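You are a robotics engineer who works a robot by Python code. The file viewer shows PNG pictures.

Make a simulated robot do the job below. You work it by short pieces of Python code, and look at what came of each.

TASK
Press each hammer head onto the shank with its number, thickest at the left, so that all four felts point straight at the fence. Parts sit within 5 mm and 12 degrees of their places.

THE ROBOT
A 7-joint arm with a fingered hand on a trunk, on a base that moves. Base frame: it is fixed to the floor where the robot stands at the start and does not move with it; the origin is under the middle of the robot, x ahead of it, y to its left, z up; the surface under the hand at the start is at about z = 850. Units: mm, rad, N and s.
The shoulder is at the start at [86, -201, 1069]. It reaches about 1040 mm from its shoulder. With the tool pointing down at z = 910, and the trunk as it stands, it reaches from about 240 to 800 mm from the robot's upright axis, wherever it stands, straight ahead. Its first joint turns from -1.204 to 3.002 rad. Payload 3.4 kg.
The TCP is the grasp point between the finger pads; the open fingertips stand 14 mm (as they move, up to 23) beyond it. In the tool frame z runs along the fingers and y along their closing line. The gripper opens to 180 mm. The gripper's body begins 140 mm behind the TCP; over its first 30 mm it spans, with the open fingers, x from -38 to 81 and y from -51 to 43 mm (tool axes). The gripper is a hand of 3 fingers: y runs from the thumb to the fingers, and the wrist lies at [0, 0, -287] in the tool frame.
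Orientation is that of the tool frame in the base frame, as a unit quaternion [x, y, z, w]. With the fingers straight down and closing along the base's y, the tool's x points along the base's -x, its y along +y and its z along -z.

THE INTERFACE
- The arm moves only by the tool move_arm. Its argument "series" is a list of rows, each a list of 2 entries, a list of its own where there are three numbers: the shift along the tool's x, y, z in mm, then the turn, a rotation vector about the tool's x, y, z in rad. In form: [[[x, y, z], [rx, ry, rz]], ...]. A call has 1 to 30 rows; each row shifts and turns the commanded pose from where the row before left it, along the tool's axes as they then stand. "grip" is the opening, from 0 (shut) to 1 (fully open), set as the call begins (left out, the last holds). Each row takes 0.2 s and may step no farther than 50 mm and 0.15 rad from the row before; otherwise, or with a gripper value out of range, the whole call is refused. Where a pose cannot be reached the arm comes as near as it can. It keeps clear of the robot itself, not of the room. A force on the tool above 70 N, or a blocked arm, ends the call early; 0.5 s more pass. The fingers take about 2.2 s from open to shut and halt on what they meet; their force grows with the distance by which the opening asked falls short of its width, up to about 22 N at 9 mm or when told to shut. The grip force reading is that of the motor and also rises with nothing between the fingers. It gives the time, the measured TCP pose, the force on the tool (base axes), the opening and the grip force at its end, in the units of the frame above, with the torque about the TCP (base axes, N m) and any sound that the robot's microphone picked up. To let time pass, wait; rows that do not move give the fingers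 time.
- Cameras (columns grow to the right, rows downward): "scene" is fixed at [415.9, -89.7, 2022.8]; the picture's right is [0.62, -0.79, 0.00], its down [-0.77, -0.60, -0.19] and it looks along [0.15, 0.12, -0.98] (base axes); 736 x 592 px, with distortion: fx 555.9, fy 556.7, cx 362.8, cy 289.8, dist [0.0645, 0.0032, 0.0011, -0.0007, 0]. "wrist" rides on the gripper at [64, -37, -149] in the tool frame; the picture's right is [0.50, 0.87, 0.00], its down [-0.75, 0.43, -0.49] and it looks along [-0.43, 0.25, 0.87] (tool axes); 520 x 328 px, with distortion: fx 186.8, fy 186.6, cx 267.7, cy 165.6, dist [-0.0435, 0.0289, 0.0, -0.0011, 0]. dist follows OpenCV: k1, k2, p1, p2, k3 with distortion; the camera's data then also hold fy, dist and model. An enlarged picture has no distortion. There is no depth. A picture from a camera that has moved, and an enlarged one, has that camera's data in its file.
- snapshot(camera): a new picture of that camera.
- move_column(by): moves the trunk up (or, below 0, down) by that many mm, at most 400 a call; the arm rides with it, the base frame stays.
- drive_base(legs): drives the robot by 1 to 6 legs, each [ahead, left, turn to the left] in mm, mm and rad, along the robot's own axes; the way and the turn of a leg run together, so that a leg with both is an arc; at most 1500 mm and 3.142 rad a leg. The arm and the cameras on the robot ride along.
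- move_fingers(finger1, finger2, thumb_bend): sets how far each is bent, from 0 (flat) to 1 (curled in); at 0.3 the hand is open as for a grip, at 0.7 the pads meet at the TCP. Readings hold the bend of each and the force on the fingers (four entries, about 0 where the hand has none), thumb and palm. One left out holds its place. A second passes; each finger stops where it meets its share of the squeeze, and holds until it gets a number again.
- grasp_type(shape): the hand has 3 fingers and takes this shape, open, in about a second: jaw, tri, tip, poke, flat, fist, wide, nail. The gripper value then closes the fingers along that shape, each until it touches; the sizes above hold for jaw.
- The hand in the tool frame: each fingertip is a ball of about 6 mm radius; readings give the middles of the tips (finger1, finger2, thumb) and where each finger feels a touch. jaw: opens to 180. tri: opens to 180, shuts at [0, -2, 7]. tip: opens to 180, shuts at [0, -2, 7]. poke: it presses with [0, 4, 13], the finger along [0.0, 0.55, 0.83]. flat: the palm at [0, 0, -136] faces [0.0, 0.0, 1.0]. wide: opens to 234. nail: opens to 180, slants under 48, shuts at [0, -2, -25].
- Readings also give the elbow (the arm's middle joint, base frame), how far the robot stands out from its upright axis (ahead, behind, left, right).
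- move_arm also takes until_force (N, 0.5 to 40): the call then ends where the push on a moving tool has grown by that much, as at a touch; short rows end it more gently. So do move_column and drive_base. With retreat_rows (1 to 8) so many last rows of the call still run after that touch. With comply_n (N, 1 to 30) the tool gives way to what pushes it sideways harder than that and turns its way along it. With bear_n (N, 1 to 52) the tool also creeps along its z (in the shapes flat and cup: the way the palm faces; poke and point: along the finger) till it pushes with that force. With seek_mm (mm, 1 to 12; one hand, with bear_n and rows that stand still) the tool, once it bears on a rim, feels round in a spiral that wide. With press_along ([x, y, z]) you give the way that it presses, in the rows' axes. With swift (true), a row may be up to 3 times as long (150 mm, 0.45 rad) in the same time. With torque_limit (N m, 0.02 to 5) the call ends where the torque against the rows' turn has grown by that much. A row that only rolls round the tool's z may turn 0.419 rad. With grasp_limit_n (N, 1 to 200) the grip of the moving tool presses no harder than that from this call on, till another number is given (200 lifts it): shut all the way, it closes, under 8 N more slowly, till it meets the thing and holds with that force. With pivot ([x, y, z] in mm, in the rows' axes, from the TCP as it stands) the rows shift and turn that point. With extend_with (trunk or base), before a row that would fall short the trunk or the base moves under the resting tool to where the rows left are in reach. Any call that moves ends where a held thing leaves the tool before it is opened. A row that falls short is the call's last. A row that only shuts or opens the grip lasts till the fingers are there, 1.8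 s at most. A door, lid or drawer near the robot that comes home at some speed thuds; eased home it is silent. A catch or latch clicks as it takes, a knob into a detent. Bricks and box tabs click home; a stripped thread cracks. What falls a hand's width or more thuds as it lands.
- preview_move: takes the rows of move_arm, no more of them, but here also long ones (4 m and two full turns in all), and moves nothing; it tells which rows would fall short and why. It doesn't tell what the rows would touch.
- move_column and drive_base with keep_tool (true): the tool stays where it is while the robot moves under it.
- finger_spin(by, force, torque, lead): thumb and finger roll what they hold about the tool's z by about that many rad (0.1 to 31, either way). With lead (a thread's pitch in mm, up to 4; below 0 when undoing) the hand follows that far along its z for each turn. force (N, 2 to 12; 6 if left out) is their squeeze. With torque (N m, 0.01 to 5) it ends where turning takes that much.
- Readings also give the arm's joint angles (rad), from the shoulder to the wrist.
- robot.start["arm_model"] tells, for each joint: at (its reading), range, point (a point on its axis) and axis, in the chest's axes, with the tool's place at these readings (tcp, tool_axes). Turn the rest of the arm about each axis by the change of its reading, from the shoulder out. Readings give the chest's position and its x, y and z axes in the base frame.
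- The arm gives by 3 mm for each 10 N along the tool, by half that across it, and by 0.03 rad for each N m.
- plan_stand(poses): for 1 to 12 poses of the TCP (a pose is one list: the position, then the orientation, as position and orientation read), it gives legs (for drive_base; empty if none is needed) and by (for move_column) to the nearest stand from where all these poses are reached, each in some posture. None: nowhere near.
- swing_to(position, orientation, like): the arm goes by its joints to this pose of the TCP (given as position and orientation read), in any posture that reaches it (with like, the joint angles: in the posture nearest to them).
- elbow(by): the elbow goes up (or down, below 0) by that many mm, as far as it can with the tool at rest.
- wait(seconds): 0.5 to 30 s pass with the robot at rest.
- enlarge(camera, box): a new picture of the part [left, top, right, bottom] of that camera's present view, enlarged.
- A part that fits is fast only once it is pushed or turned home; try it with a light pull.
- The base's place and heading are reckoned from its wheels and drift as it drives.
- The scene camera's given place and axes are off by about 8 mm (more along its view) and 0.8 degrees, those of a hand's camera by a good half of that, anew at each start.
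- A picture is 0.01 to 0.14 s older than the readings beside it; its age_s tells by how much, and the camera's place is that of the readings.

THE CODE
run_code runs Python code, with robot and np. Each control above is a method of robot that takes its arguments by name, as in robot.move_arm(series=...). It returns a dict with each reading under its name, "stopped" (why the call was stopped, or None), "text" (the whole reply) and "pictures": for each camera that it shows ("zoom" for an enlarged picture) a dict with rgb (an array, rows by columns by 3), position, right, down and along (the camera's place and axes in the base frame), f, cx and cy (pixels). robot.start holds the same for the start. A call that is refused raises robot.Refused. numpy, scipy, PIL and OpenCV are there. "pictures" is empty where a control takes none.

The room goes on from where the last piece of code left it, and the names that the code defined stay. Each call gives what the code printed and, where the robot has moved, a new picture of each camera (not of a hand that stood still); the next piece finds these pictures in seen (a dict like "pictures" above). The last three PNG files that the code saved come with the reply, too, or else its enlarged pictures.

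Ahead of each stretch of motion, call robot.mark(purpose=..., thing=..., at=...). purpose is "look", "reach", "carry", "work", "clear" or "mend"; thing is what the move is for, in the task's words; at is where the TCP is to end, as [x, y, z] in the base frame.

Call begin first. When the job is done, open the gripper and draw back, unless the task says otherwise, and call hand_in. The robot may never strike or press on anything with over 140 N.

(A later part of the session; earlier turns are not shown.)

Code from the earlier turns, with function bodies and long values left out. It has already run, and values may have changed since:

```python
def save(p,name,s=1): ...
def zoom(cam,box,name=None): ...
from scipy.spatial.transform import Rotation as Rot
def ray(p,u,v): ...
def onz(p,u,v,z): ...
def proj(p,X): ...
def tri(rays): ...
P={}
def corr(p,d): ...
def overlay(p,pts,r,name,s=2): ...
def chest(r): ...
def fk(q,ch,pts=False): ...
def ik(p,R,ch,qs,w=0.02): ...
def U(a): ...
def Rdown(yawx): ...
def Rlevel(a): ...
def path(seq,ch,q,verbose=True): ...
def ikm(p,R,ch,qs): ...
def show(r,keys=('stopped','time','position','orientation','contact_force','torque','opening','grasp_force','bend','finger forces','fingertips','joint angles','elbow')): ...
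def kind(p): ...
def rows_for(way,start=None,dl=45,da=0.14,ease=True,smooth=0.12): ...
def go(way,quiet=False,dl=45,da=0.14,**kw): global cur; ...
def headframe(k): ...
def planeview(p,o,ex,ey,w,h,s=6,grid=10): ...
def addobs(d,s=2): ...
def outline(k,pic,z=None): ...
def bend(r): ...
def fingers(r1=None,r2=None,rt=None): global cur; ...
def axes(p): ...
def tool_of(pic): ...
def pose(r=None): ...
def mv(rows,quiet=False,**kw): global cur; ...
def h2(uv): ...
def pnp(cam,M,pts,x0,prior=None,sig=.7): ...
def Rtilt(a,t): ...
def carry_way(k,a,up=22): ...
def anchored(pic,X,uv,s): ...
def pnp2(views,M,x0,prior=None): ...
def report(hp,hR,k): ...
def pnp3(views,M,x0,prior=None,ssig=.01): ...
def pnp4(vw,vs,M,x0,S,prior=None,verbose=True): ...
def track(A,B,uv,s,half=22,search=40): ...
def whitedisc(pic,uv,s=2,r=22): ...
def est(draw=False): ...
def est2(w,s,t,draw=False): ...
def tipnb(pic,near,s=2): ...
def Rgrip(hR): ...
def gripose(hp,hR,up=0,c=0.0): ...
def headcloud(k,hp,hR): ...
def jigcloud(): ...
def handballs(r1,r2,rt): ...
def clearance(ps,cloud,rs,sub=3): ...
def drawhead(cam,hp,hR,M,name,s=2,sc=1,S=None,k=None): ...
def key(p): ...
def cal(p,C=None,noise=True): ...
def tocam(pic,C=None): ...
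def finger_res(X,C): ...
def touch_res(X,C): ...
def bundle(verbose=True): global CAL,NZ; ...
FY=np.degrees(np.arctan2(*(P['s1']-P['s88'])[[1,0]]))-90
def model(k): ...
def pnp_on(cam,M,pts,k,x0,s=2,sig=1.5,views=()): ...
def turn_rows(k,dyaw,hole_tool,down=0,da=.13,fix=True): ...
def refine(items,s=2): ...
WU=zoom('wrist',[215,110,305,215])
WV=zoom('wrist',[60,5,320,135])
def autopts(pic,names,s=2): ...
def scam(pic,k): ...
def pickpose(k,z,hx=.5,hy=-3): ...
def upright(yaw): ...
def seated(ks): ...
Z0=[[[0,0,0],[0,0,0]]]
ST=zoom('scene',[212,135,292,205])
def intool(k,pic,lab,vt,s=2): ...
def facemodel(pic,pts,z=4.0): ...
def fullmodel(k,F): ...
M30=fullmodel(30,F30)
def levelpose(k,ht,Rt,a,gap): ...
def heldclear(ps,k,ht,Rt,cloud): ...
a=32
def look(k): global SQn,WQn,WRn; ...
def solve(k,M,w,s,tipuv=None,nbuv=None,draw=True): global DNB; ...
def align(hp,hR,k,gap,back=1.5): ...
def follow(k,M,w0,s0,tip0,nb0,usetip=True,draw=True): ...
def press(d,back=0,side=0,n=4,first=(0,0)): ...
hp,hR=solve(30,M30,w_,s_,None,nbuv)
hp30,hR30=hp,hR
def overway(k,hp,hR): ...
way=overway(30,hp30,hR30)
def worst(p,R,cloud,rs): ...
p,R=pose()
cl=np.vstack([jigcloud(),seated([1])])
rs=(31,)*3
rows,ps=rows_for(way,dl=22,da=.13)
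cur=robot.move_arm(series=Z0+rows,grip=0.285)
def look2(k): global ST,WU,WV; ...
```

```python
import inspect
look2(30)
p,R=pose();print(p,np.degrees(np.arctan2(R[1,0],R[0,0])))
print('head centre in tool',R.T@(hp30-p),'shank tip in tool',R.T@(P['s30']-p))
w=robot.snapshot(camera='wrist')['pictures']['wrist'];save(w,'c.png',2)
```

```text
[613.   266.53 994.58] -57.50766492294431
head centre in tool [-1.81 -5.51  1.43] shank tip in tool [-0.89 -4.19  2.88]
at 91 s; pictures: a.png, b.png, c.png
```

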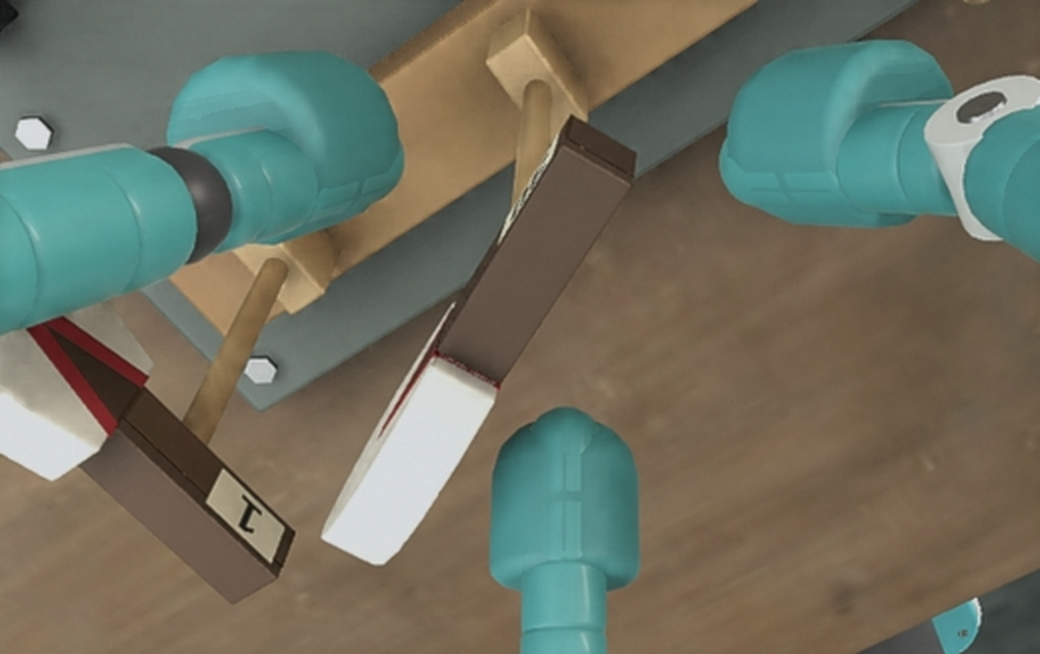

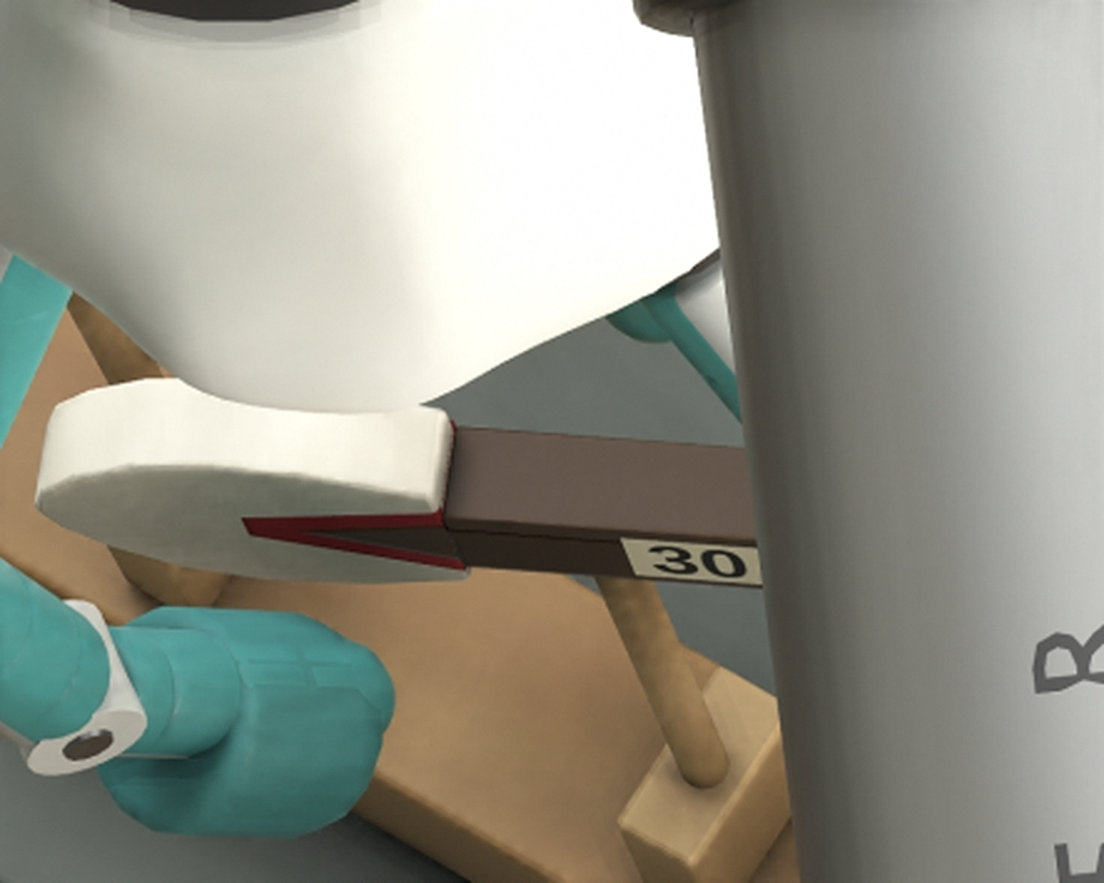

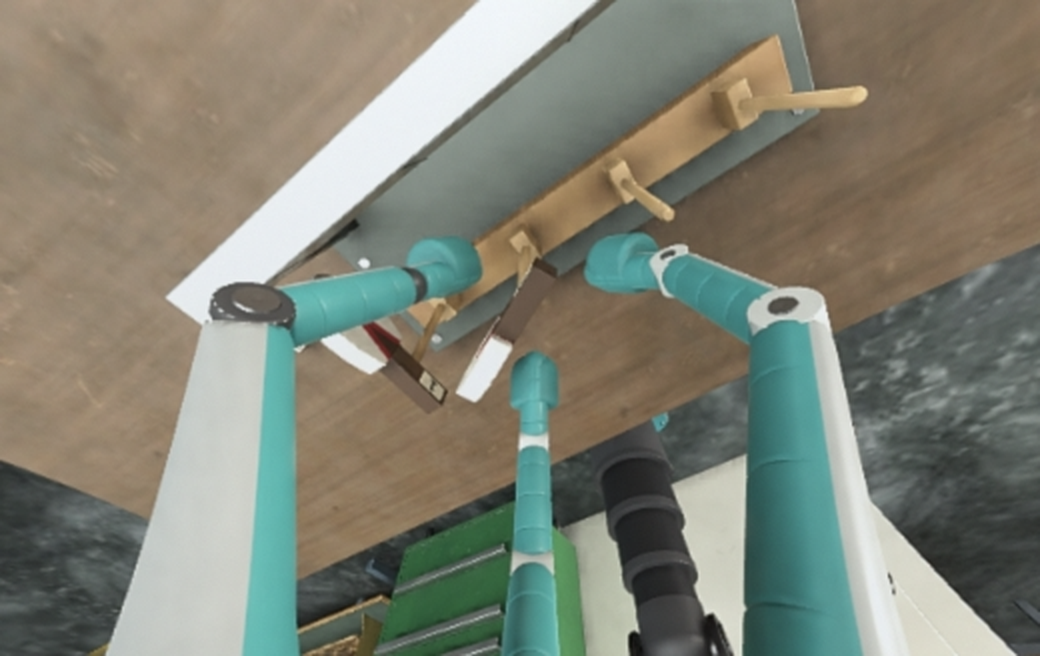

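```python
refine([(WU,'b30',537,90),(WU,'boltFL',259,370),(WU,'boltBL',33,133),(WU,'b1',274,266)])
w=dict(eA2=(563,141),eA=(631,184),eB2=(571,115),eB=(635,152),vA2=(380,437),tip2=(322,537))
s=dict(vA=(242,519),vB=(248,534),lD=(620,538),lC=(636,577),tip=(36,502))
hp,hR=pnp_on(cal(WU),M30,w,30,(hp30,hR30),views=[(scam(ST,30),s,1.5)])
c=cal(WU);t=tocam(WU)
# tool pose from the refined camera
Rc=np.array([c['right'],c['down'],c['along']]).T;Rt_=np.array([t['right'],t['down'],t['along']]).T
Rr=Rc@Rt_.T;pr=c['position']-Rr@t['position']
print(pr,'head in tool',Rr.T@(hp-pr),'tip in tool',Rr.T@(P['s30']-pr));print(Rr.T@hR)
drawhead(c,hp,hR,M30,'a.png',2,1,P['s30'],30)
def truepose(pic):
    c=cal(pic);t=tocam(pic);Rc=np.array([c['right'],c['down'],c['along']]).T;Rt_=np.array([t['right'],t['down'],t['along']]).T
    Rr=Rc@Rt_.T;return c['position']-Rr@t['position'],Rr
```

```text
pose fix [-0.8  -0.66  0.92 -0.11 -0.05 -0.1 ] res mm [-0.   0.3  0.3 -0.2 -0.3 -0.7  0.1  0.7]
pos [615.54 270.04 993.87] +- [0.09 0.16 0.45] rot+- [0.74 0.87 0.3 ] rms 1.76 off [-0.72  0.3 ]
yaw 122.4 lean: to thumb side 5.0, to tail -1.1; depth 3.7
[612.38 265.68 995.37] head in tool [-1.99 -5.01  1.46] tip in tool [-1.29 -5.17  3.67]
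[[-1.   -0.02 -0.  ]
 [-0.   -0.08  1.  ]
 [ 0.02 -1.   -0.08]]
at 91 s; pictures: a.png
```

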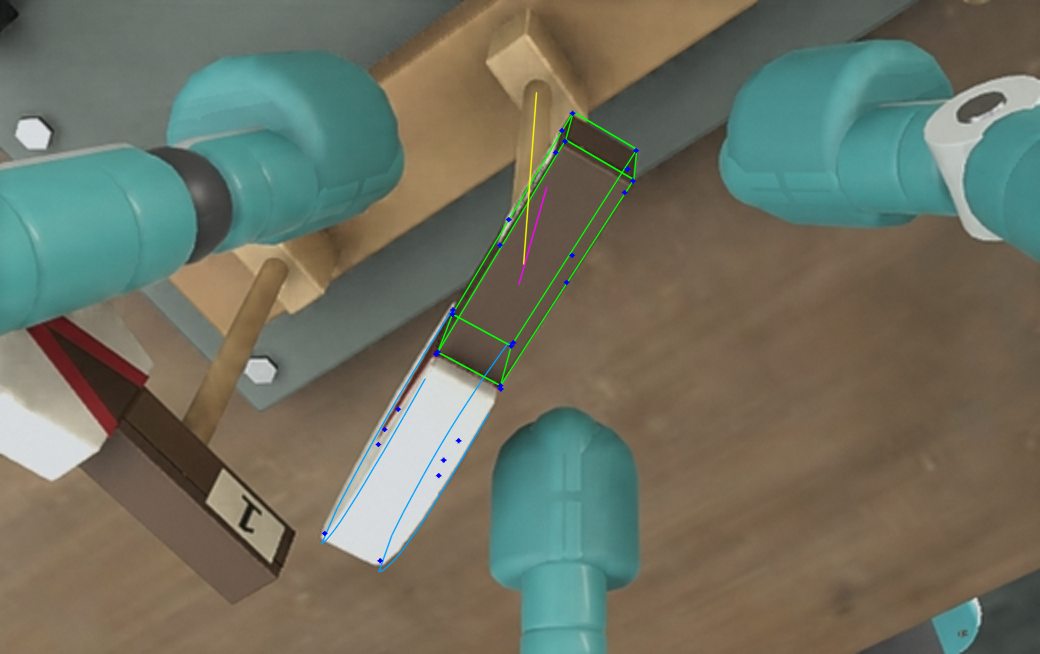

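```python
hp30,hR30=hp,hR
robot.mark(purpose='reach',thing='hammer head 30',at=[613,269,1000])
mv([(-1.2,-.2,-2.5),(-1.1,-.1,-2.3),(0,0,0)],grip=0.15)
look2(30)
```

```text
stopped None; time 92.5; position [613.4, 267.6, 999.0]; orientation [0.876, -0.481, -0.002, 0.004]; contact_force [-0.4, -0.3, -0.5]; torque [-0.01, 0.0, -0.02]; opening 28.0; grasp_force 0.1; bend [0.64, 0.64, 0.64]; finger forces [0.0, 0.0, 0.1, 0.0, 0.0, 0.1]; fingertips [[18.4, 9.8, 6.8], [-17.6, 10.5, 7.6], [0.6, -21.8, 7.6]]; joint angles [1.539, 0.478, -1.223, 1.3, -1.733, 1.852, 0.222]; elbow [393.9, 3.0, 1199.8]; 
pic pose [612.74 267.86 997.99]
at 92 s; pictures: scene, wrist, a.png, b.png
```

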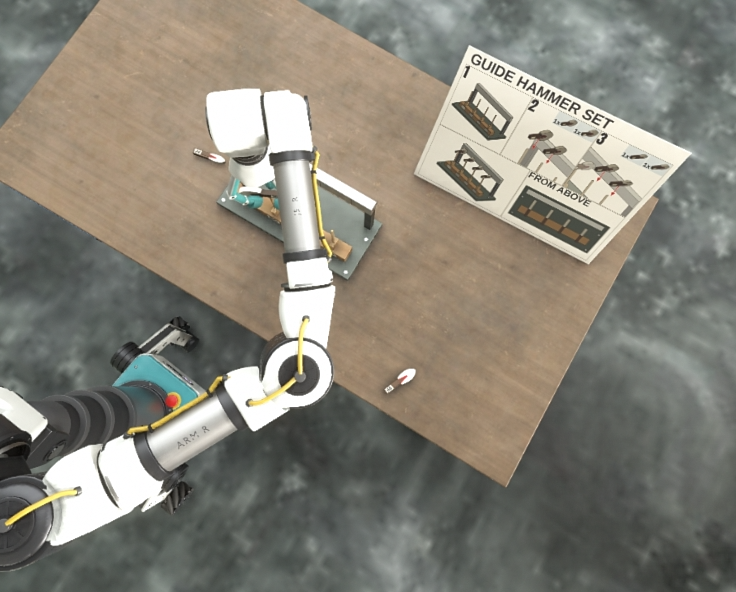

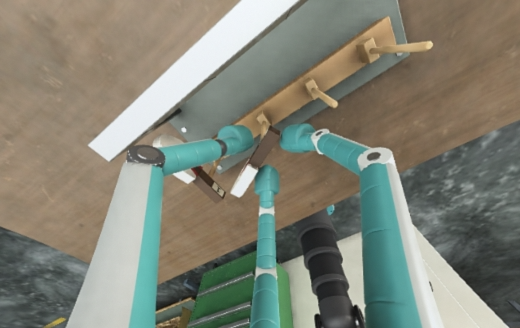

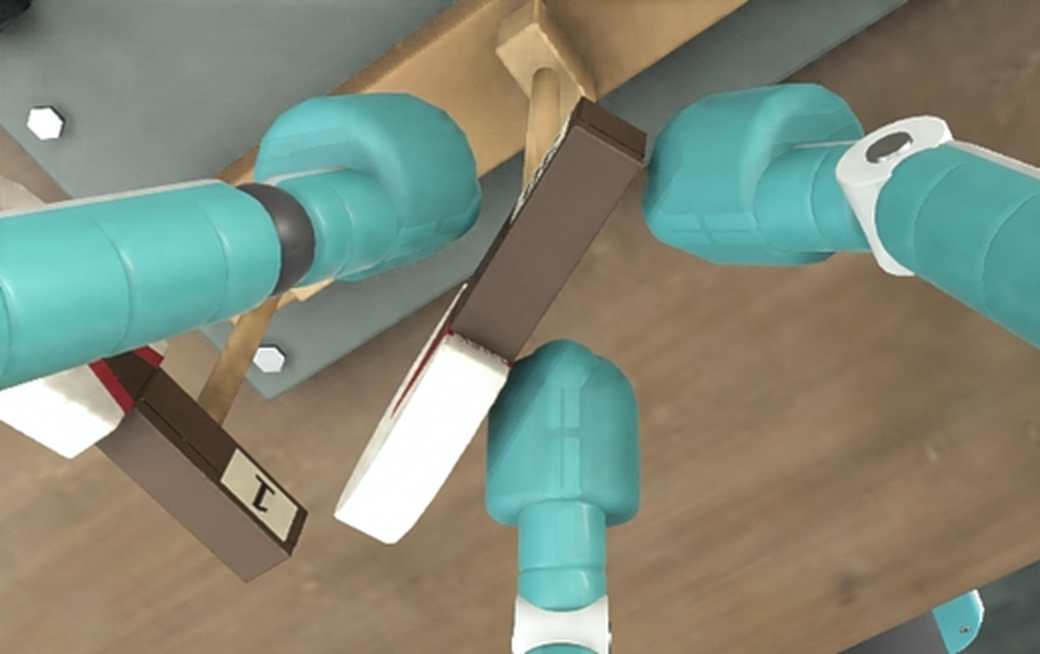

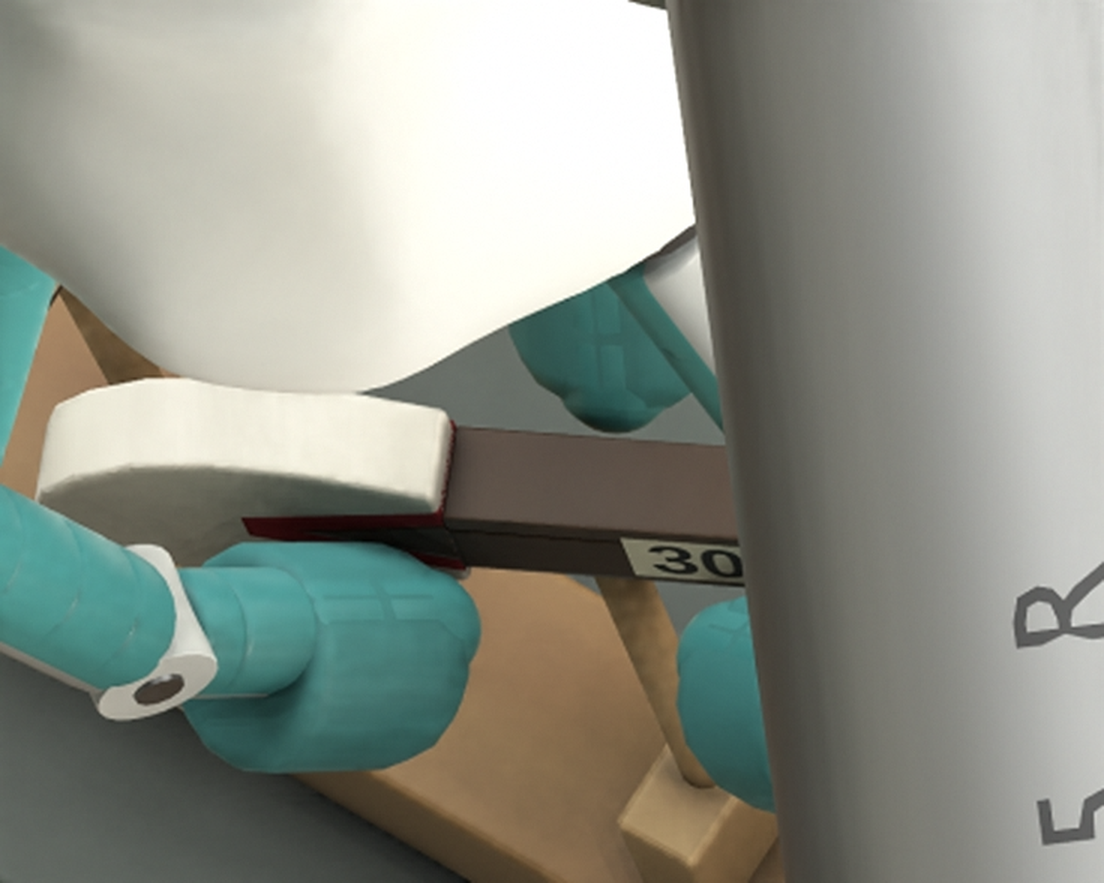

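```python
refine([(WU,'b30',545,77),(WU,'boltFL',268,359),(WU,'boltBL',45,123)])
pr,Rr=truepose(WU)
print(pr,'head in tool',Rr.T@(hp30-pr),'tip in tool',Rr.T@(P['s30']-pr))
w=dict(eA2=(575,124),eA=(642,164),eB2=(583,97),eB=(646,134),vA2=(392,417),tip2=(334,515))
ht,Rt=pnp(tocam(WU),M30,w,(Rr.T@(hp30-pr),Rr.T@hR30),prior=lambda p,R:np.r_[(p[2]-(Rr.T@(hp30-pr))[2])/.7,Rot.from_matrix(R@(Rr.T@hR30).T).as_rotvec()/.02])
drawhead(cal(WU),hp30,hR30,M30,'a.png',2,1,P['s30'],30)
```

```text
pose fix [-0.87 -0.23  0.75 -0.07 -0.01 -0.11] res mm [ 0.1  0.6  0.4 -0.  -0.4 -0.5]
[611.95 267.59 998.68] head in tool [-0.16 -4.37  4.79] tip in tool [ 0.54 -4.53  6.99]
pos [-0.42 -4.32  5.34] +- [0.22 0.14 0.56] rot deg [-0.42  0.18  0.36] +- [0.69 0.39 0.17] rms 1.45
at 92 s; pictures: a.png
```

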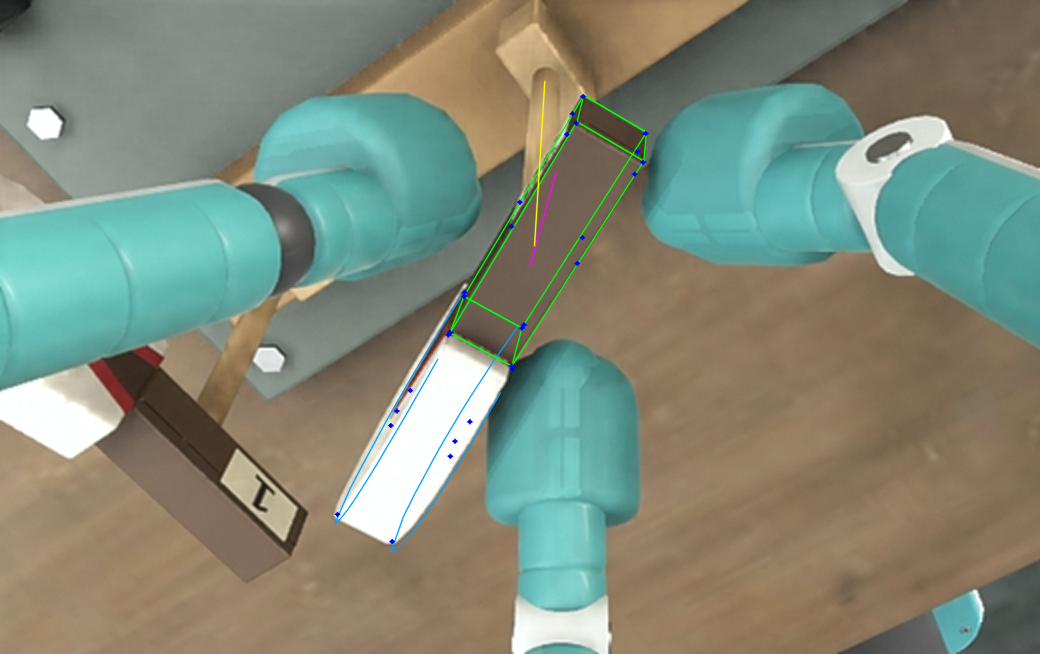

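```python
mv([(0,.3,-1.2),(0,0,0),(0,0,0),(0,0,0),(0,0,0)],grip=0)
print(cur['text'])
look2(30)
```

```text
stopped None; time 94.7; position [613.0, 268.7, 999.5]; orientation [0.876, -0.481, -0.002, 0.004]; contact_force [0.9, -0.6, -0.2]; torque [-0.01, 0.0, 0.0]; opening 11.8; grasp_force 22.0; bend [0.71, 0.71, 0.66]; finger forces [21.9, 0.1, 0.0, 0.0, 22.2, 0.0]; fingertips [[1.6, 4.4, 6.0], [-3.0, 4.6, 5.3], [0.3, -13.6, 6.3]]; joint angles [1.548, 0.48, -1.251, 1.3, -1.717, 1.836, 0.225]; elbow [391.4, 2.2, 1205.2]; 
pic pose [611.21 268.22 998.55]
time: 94.7
position: [613.0, 268.7, 999.5]
orientation: [0.876, -0.481, -0.002, 0.004]
contact_force: [0.9, -0.6, -0.2]
mean force: [0.07, -0.72, -0.44]
torque: [-0.01, 0.0, 0.0]
opening: 11.8
grasp_force: 22.0
shape: jaw
bend: [0.71, 0.71, 0.66]
finger forces: [21.9, 0.1, 0.0, 0.0, 22.2, 0.0]
fingertips: [[1.6, 4.4, 6.0], [-3.0, 4.6, 5.3], [0.3, -13.6, 6.3]]
touch: [[-0.4, 1.7, 6.0], -, [-0.8, -9.5, 6.7]]
joint angles: [1.548, 0.48, -1.251, 1.3, -1.717, 1.836, 0.225]
elbow: [391.4, 2.2, 1205.2]
joints allow a turn about the tool's z of: [2.793, -3.142]
trunk travel left (down, up): [-326.0, 216.0]
robot x, y, heading: [-0.2, 356.8, 0.001]
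stands out: [714.0, 260.0, 259.0, 439.0]
chest position: [20.9, 351.9, 1221.1]
chest axes: [[0.9985, 0.0007, -0.0543], [-0.0005, 1.0, 0.0037], [0.0543, -0.0036, 0.9985]]
at 95 s; pictures: scene, wrist, a.png, b.png
```

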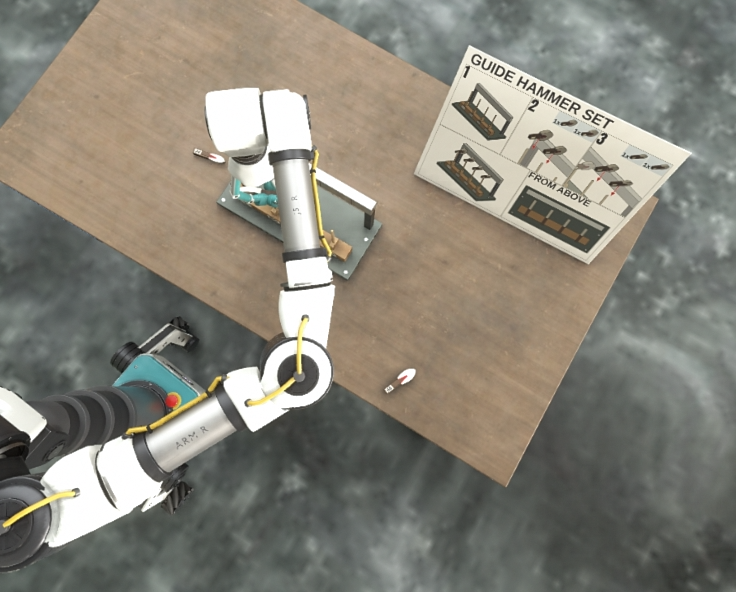

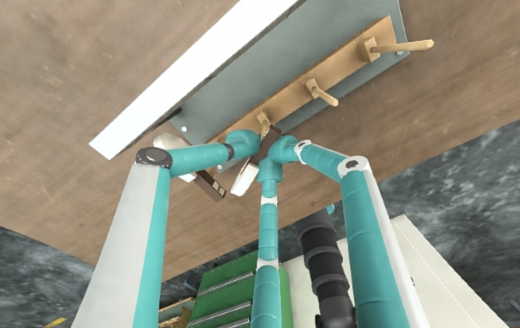

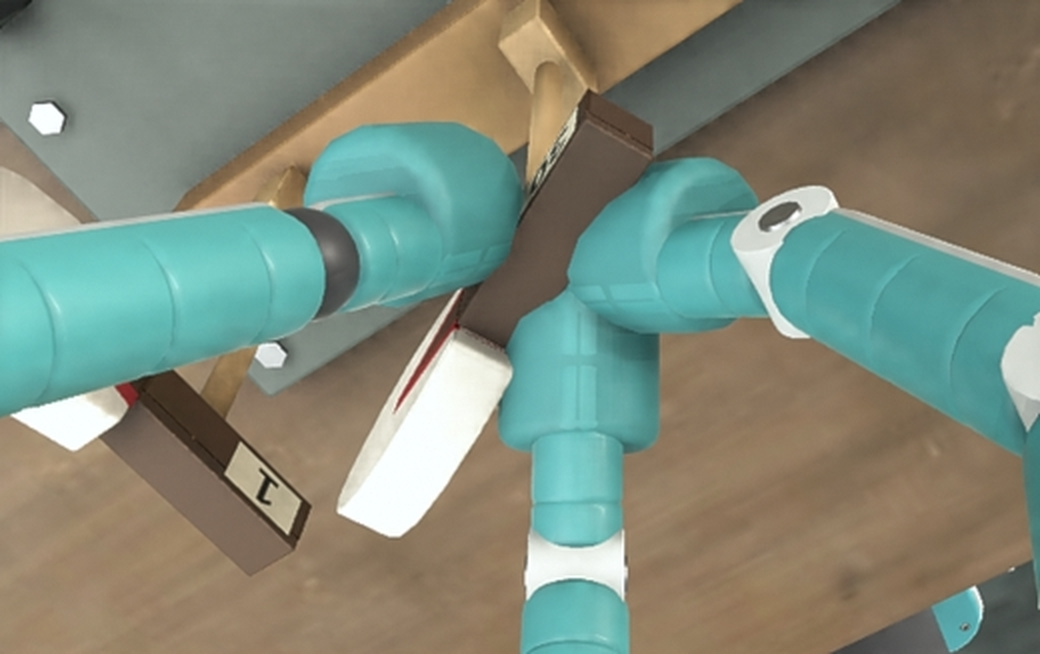

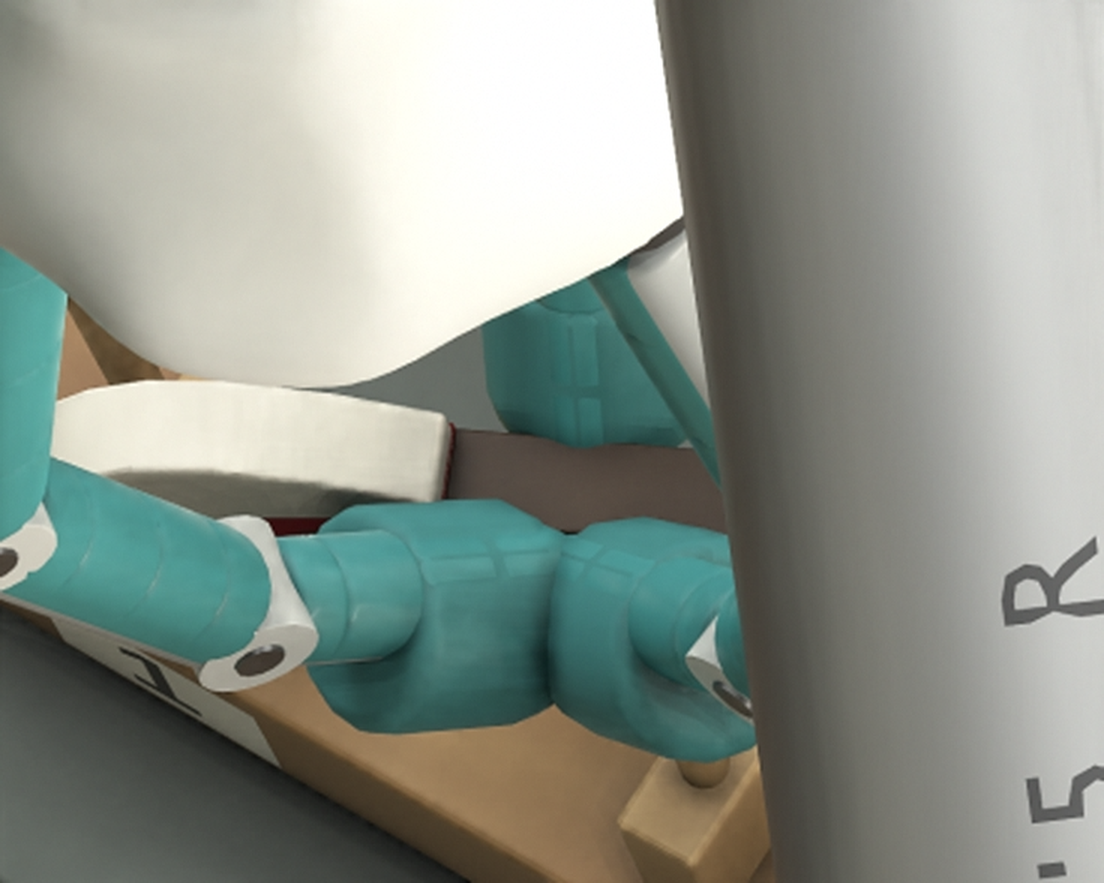

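```python
refine([(WU,'b30',548,73),(WU,'boltFL',270,354),(WU,'boltBL',46,118)])
pr,Rr=truepose(WU)
w=dict(eA2=(585,112),eA=(651,153),eB2=(587,89),eB=(651,126),vA2=(396,411),tip2=(336,511))
hp,hR=pnp_on(cal(WU),M30,w,30,(hp30,hR30))
print(pr,'head in tool',Rr.T@(hp-pr),'tip in tool',Rr.T@(P['s30']-pr))
drawhead(cal(WU),hp,hR,M30,'a.png',2,1,P['s30'],30);drawhead(scam(ST,30),hp,hR,M30,'b.png',1.5,1,P['s30'],30)
```

```text
pose fix [ 0.23  0.24  0.72 -0.01 -0.03 -0.06] res mm [-0.   0.3  0.3  0.1 -0.3 -0.4]
pos [615.66 269.83 994.  ] +- [0.4  0.21 1.09] rot+- [0.74 1.08 0.26] rms 1.73 off [-0.6   0.18]
yaw 121.7 lean: to thumb side 4.3, to tail 0.1; depth 3.5
[611.55 268.51 999.22] head in tool [ 1.09 -4.23  5.18] tip in tool [ 1.54 -4.4   7.52]
at 95 s; pictures: a.png, b.png
```

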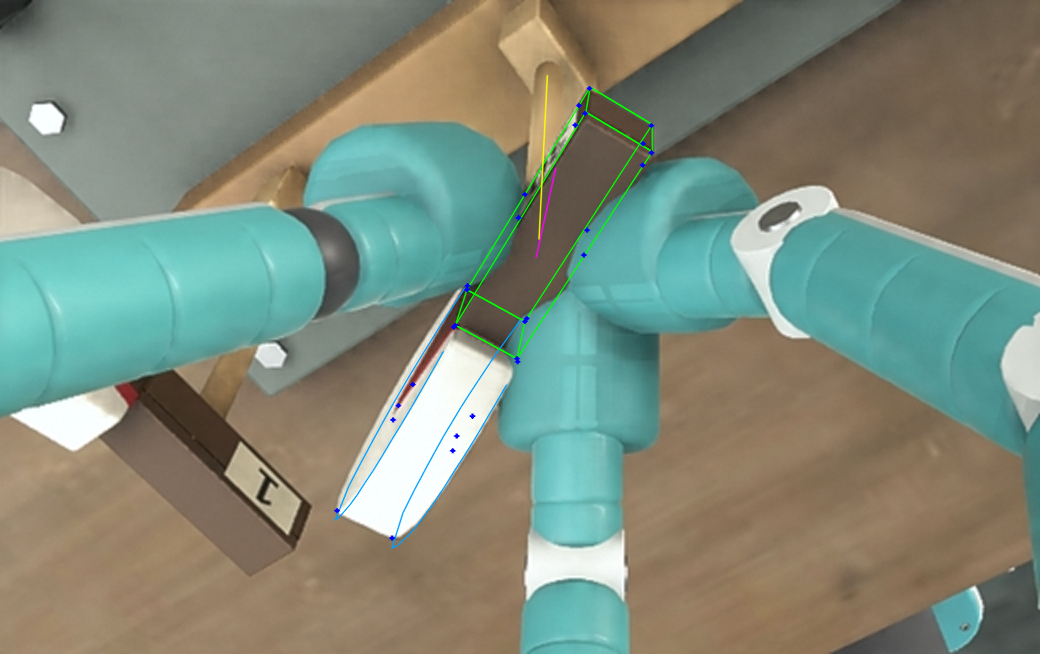

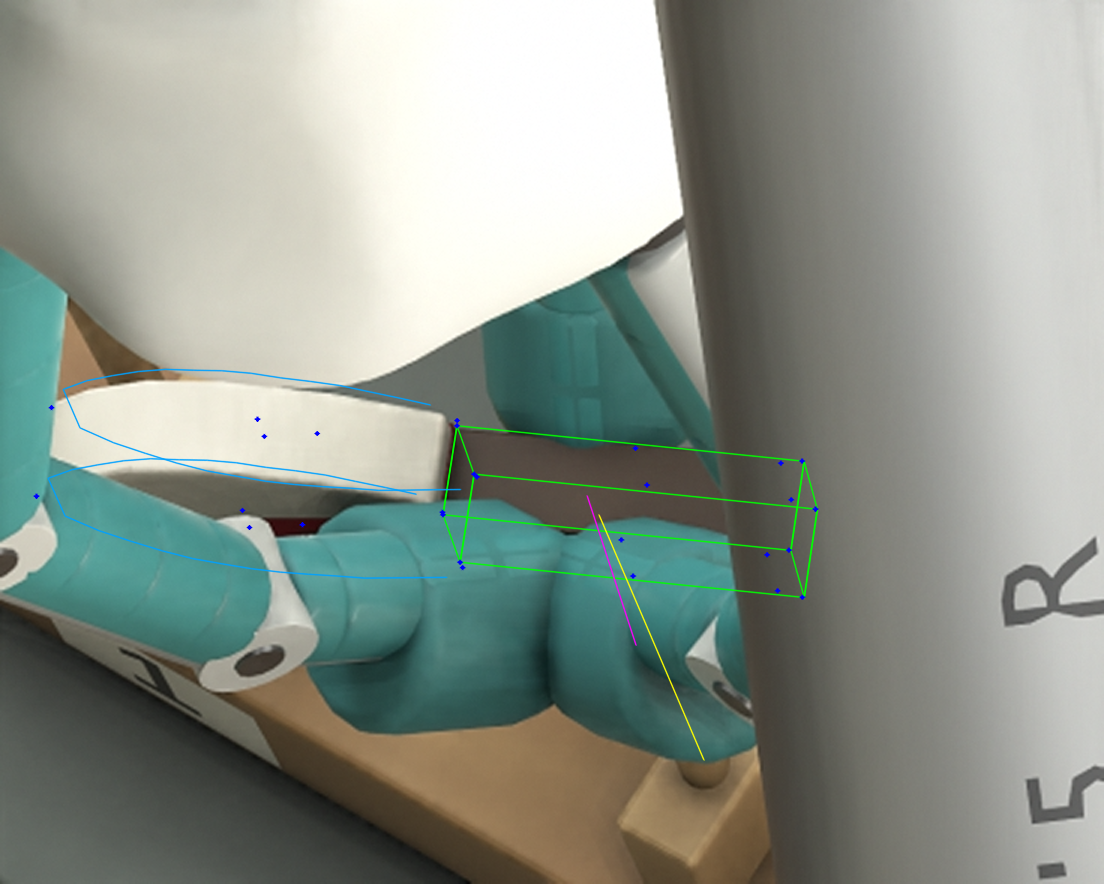

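```python
rows=turn_rows(30,FY-122.0,np.array([1.0,-4.6,7.5]),down=0.3,fix=False)
pv=robot.preview_move(series=rows);print(pv['text'][:400])
robot.mark(purpose='work',thing='hammer head 30',at=[616,265,999])
cur=robot.move_arm(series=rows,torque_limit=.2);print(cur['text'])
look2(30)
```

```text
every row is in reach
fingertips at the last pose, as now bent (base frame): [[616.0, 279.0, 996.0], [620.0, 279.0, 997.0], [619.0, 262.0, 996.0]]
time: 98.7
position: [616.8, 275.2, 1001.7]
orientation: [-0.06, 0.998, 0.005, -0.002]
contact_force: [0.6, -0.9, 1.0]
torque: [0.02, -0.03, 0.01]
opening: 11.7
grasp_force: 22.0
shape: jaw
bend: [0.71, 0.71, 0.66]
finger forces: [24.7, 0.1, 0.0, 0.0, 23.2, 0.1]
fingertips: [[1.6, 4.4, 6.0], [-3.0, 4.6, 5.3], [0.3, -13.6, 6.3]]
touch: [[0.0, 2.4, 6.0], -, [0.5, -10.1, 6.1]]
joint angles: [1.566, 0.475, -1.276, 1.283, -1.695, 1.808, 2.236]
elbow: [391.0, 7.2, 1207.8]
joints allow a turn about the tool's z of: [0.698, -5.236]
trunk travel left (down, up): [-326.0, 216.0]
robot x, y, heading: [-0.1, 356.8, 0.001]
stands out: [716.0, 260.0, 259.0, 436.0]
chest position: [21.2, 351.5, 1223.1]
chest axes: [[0.9986, 0.0007, -0.0533], [-0.0005, 1.0, 0.0037], [0.0533, -0.0037, 0.9986]]
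at 99 s; pictures: scene, wrist, a.png, b.png
```

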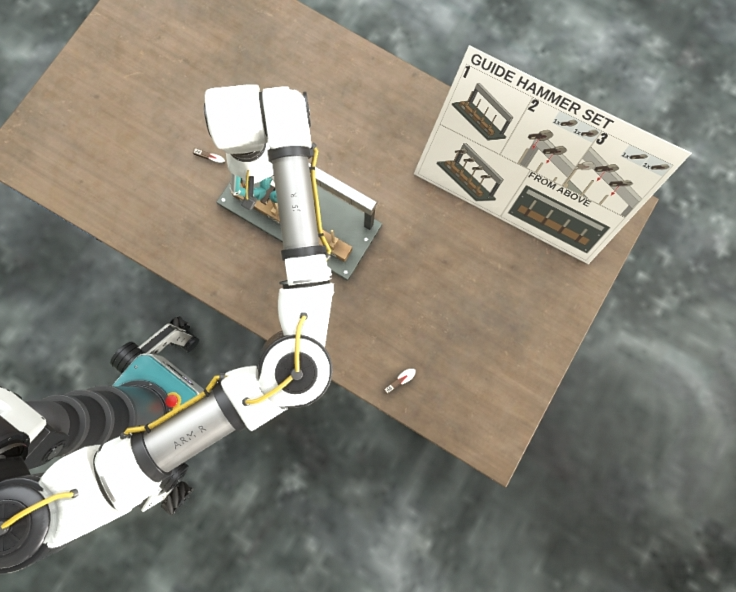

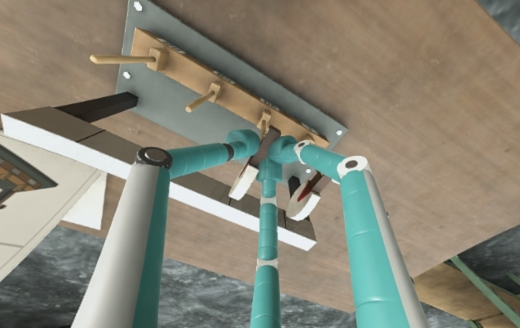

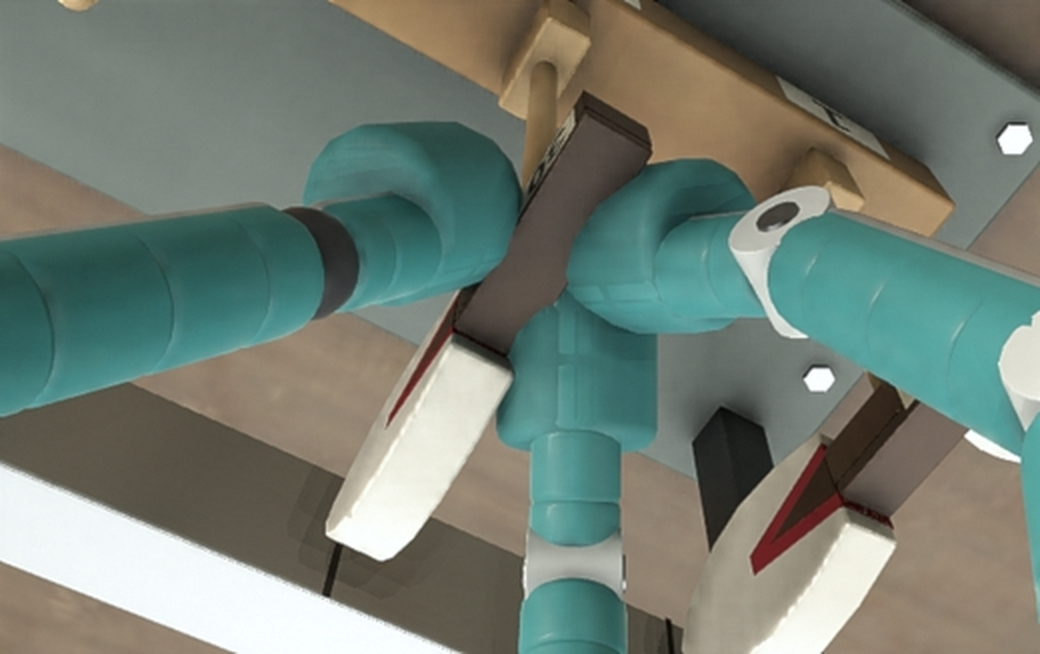

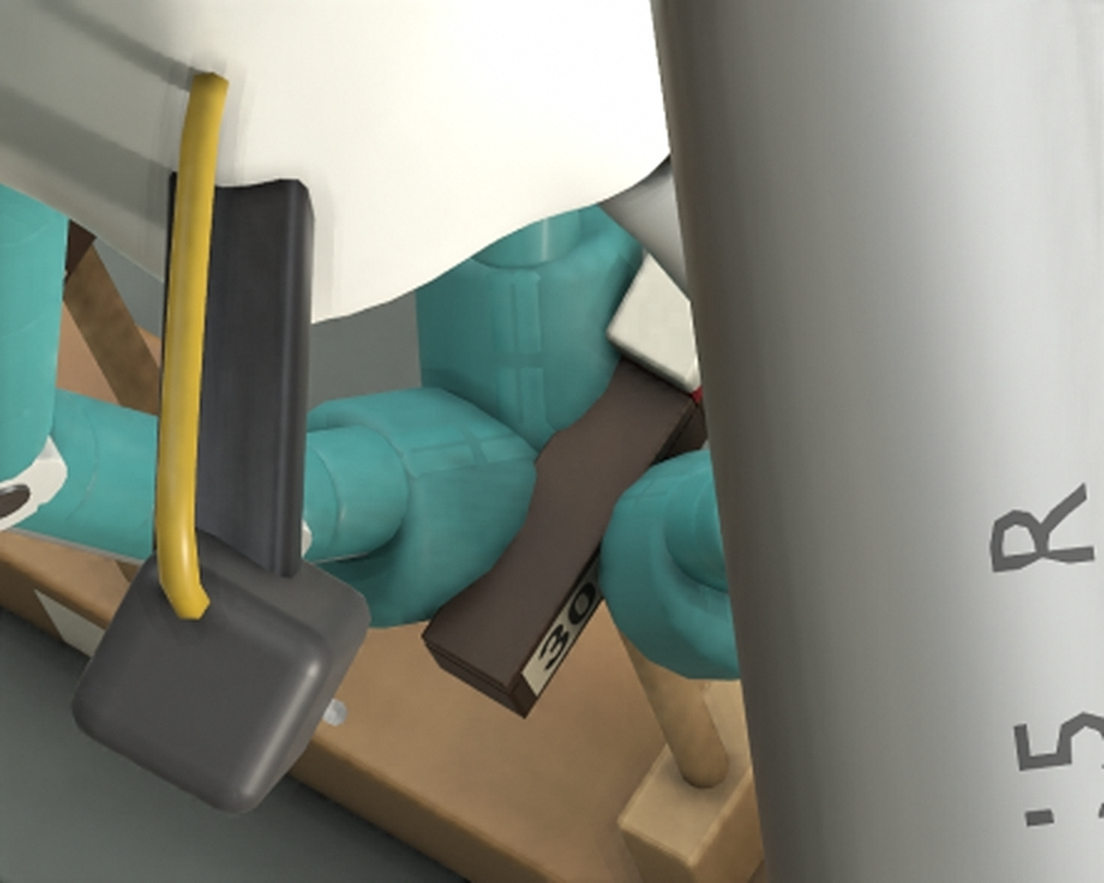

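```python
refine([(WU,'b30',544,72),(WU,'boltFL',1013,138),(WU,'boltBL',818,379),(WU,'m30top',327,597)])
pr,Rr=truepose(WU)
w=dict(eA2=(582,108),eA=(649,147),eB2=(585,92),eB=(647,127),vA2=(387,425),tip2=(327,532))
s=dict(eA=(422,636),eA2=(503,686),eB2=(526,717),lA2=(523,668),lB2=(538,697),mA2=(695,403),mA=(622,362))
hp,hR=pnp_on(cal(WU),M30,w,30,(P['s30']+[0,0,2],upright(FY)),views=[(scam(ST,30),s,1.5)])
print(pr,'head in tool',Rr.T@(hp-pr),'tip in tool',Rr.T@(P['s30']-pr))
drawhead(cal(WU),hp,hR,M30,'a.png',2,1,P['s30'],30);drawhead(scam(ST,30),hp,hR,M30,'b.png',1.5,1,P['s30'],30)
```

```text
pose fix [ 0.41 -0.6  -0.78  0.05 -0.01 -0.07] res mm [-0.   0.2  0.2 -0.  -0.1  0.1 -0.1 -0.4]
pos [615.76 269.32 996.86] +- [0.18 0.21 0.67] rot+- [0.93 0.63 0.27] rms 2.82 off [-0.05 -0.03]
yaw 5.8 lean: to thumb side 2.4, to tail 3.8; depth 0.7
[ 616.1   273.88 1002.34] head in tool [ 0.88 -4.54  5.43] tip in tool [ 0.57 -4.44 10.63]
at 99 s; pictures: a.png, b.png
```

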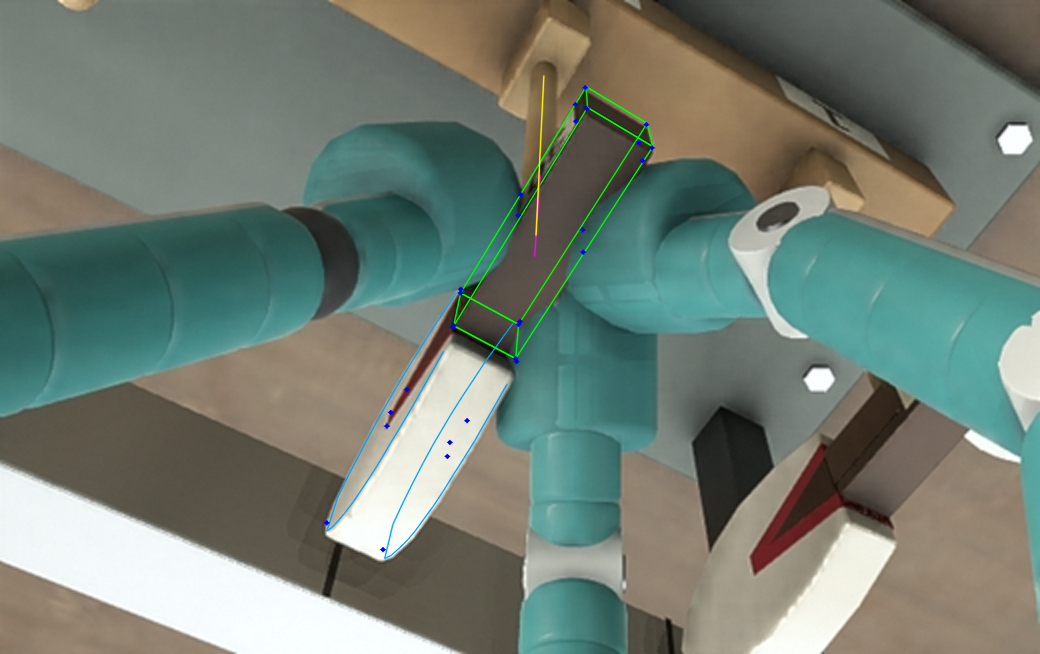

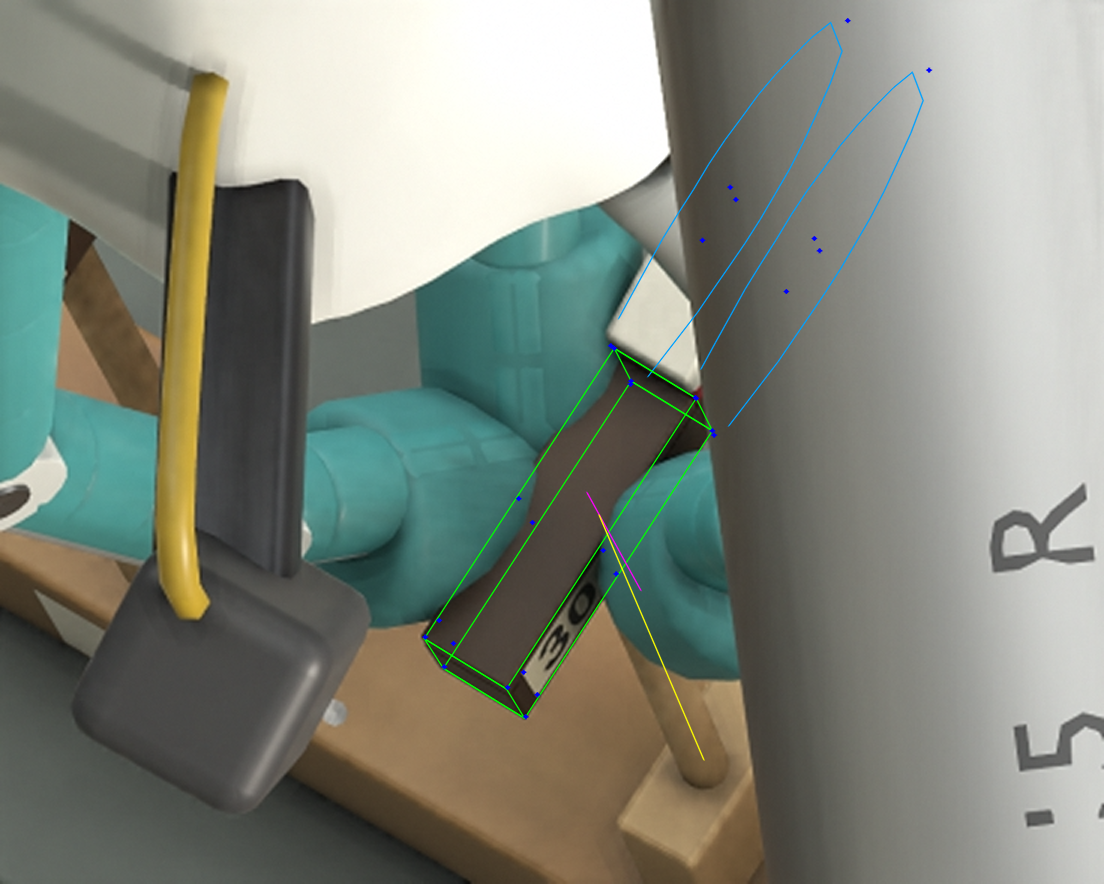

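```python
def righten(k,hp,hR,pr,Rr,down,frac=.8,yaw=FY,n=3):
    S=P[f's{k}'];y0=np.degrees(np.arctan2(hR[1,0],hR[0,0]))
    rv=np.cross(hR[:,1],[0,0,1.])*frac+np.array([0,0,np.radians(yaw-y0)])
    return [np.r_[Rr.T@np.array([0,0,-down])/n,Rr.T@rv/n] for i in range(n)],(Rr.T@(S-pr)).tolist()
rows,pv=righten(30,hp,hR,pr,Rr,3.5)
print(rows,pv)
robot.mark(purpose='work',thing='hammer head 30',at=[617,274,993])
mv(rows+[(0,0,0)]*2,pivot=pv);print(cur['mean force'],[l for l in cur['text'].splitlines() if 'heard' in l])
look2(30)
```

```text
[array([-0.  , -0.01,  1.17,  0.01,  0.02, -0.  ]), array([-0.  , -0.01,  1.17,  0.01,  0.02, -0.  ]), array([-0.  , -0.01,  1.17,  0.01,  0.02, -0.  ])] [0.5667254016450398, -4.436688549067277, 10.6305248407386]
stopped None; time 99.8; position [617.6, 275.3, 1000.7]; orientation [-0.069, 0.997, -0.014, -0.025]; contact_force [2.3, -1.5, 1.6]; torque [-0.02, 0.0, -0.01]; opening 11.7; grasp_force 21.8; bend [0.71, 0.71, 0.66]; finger forces [24.9, 0.0, 0.0, 0.1, 23.5, 0.0]; fingertips [[1.6, 4.4, 6.0], [-3.0, 4.6, 5.3], [0.3, -13.6, 6.3]]; joint angles [1.628, 0.435, -1.379, 1.206, -1.628, 1.813, 2.199]; elbow [399.0, 21.5, 1227.7]; 
pic pose [ 617.32  274.99 1000.37]
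[1.02, -1.63, 2.75] []
at 100 s; pictures: scene, wrist, a.png, b.png
```

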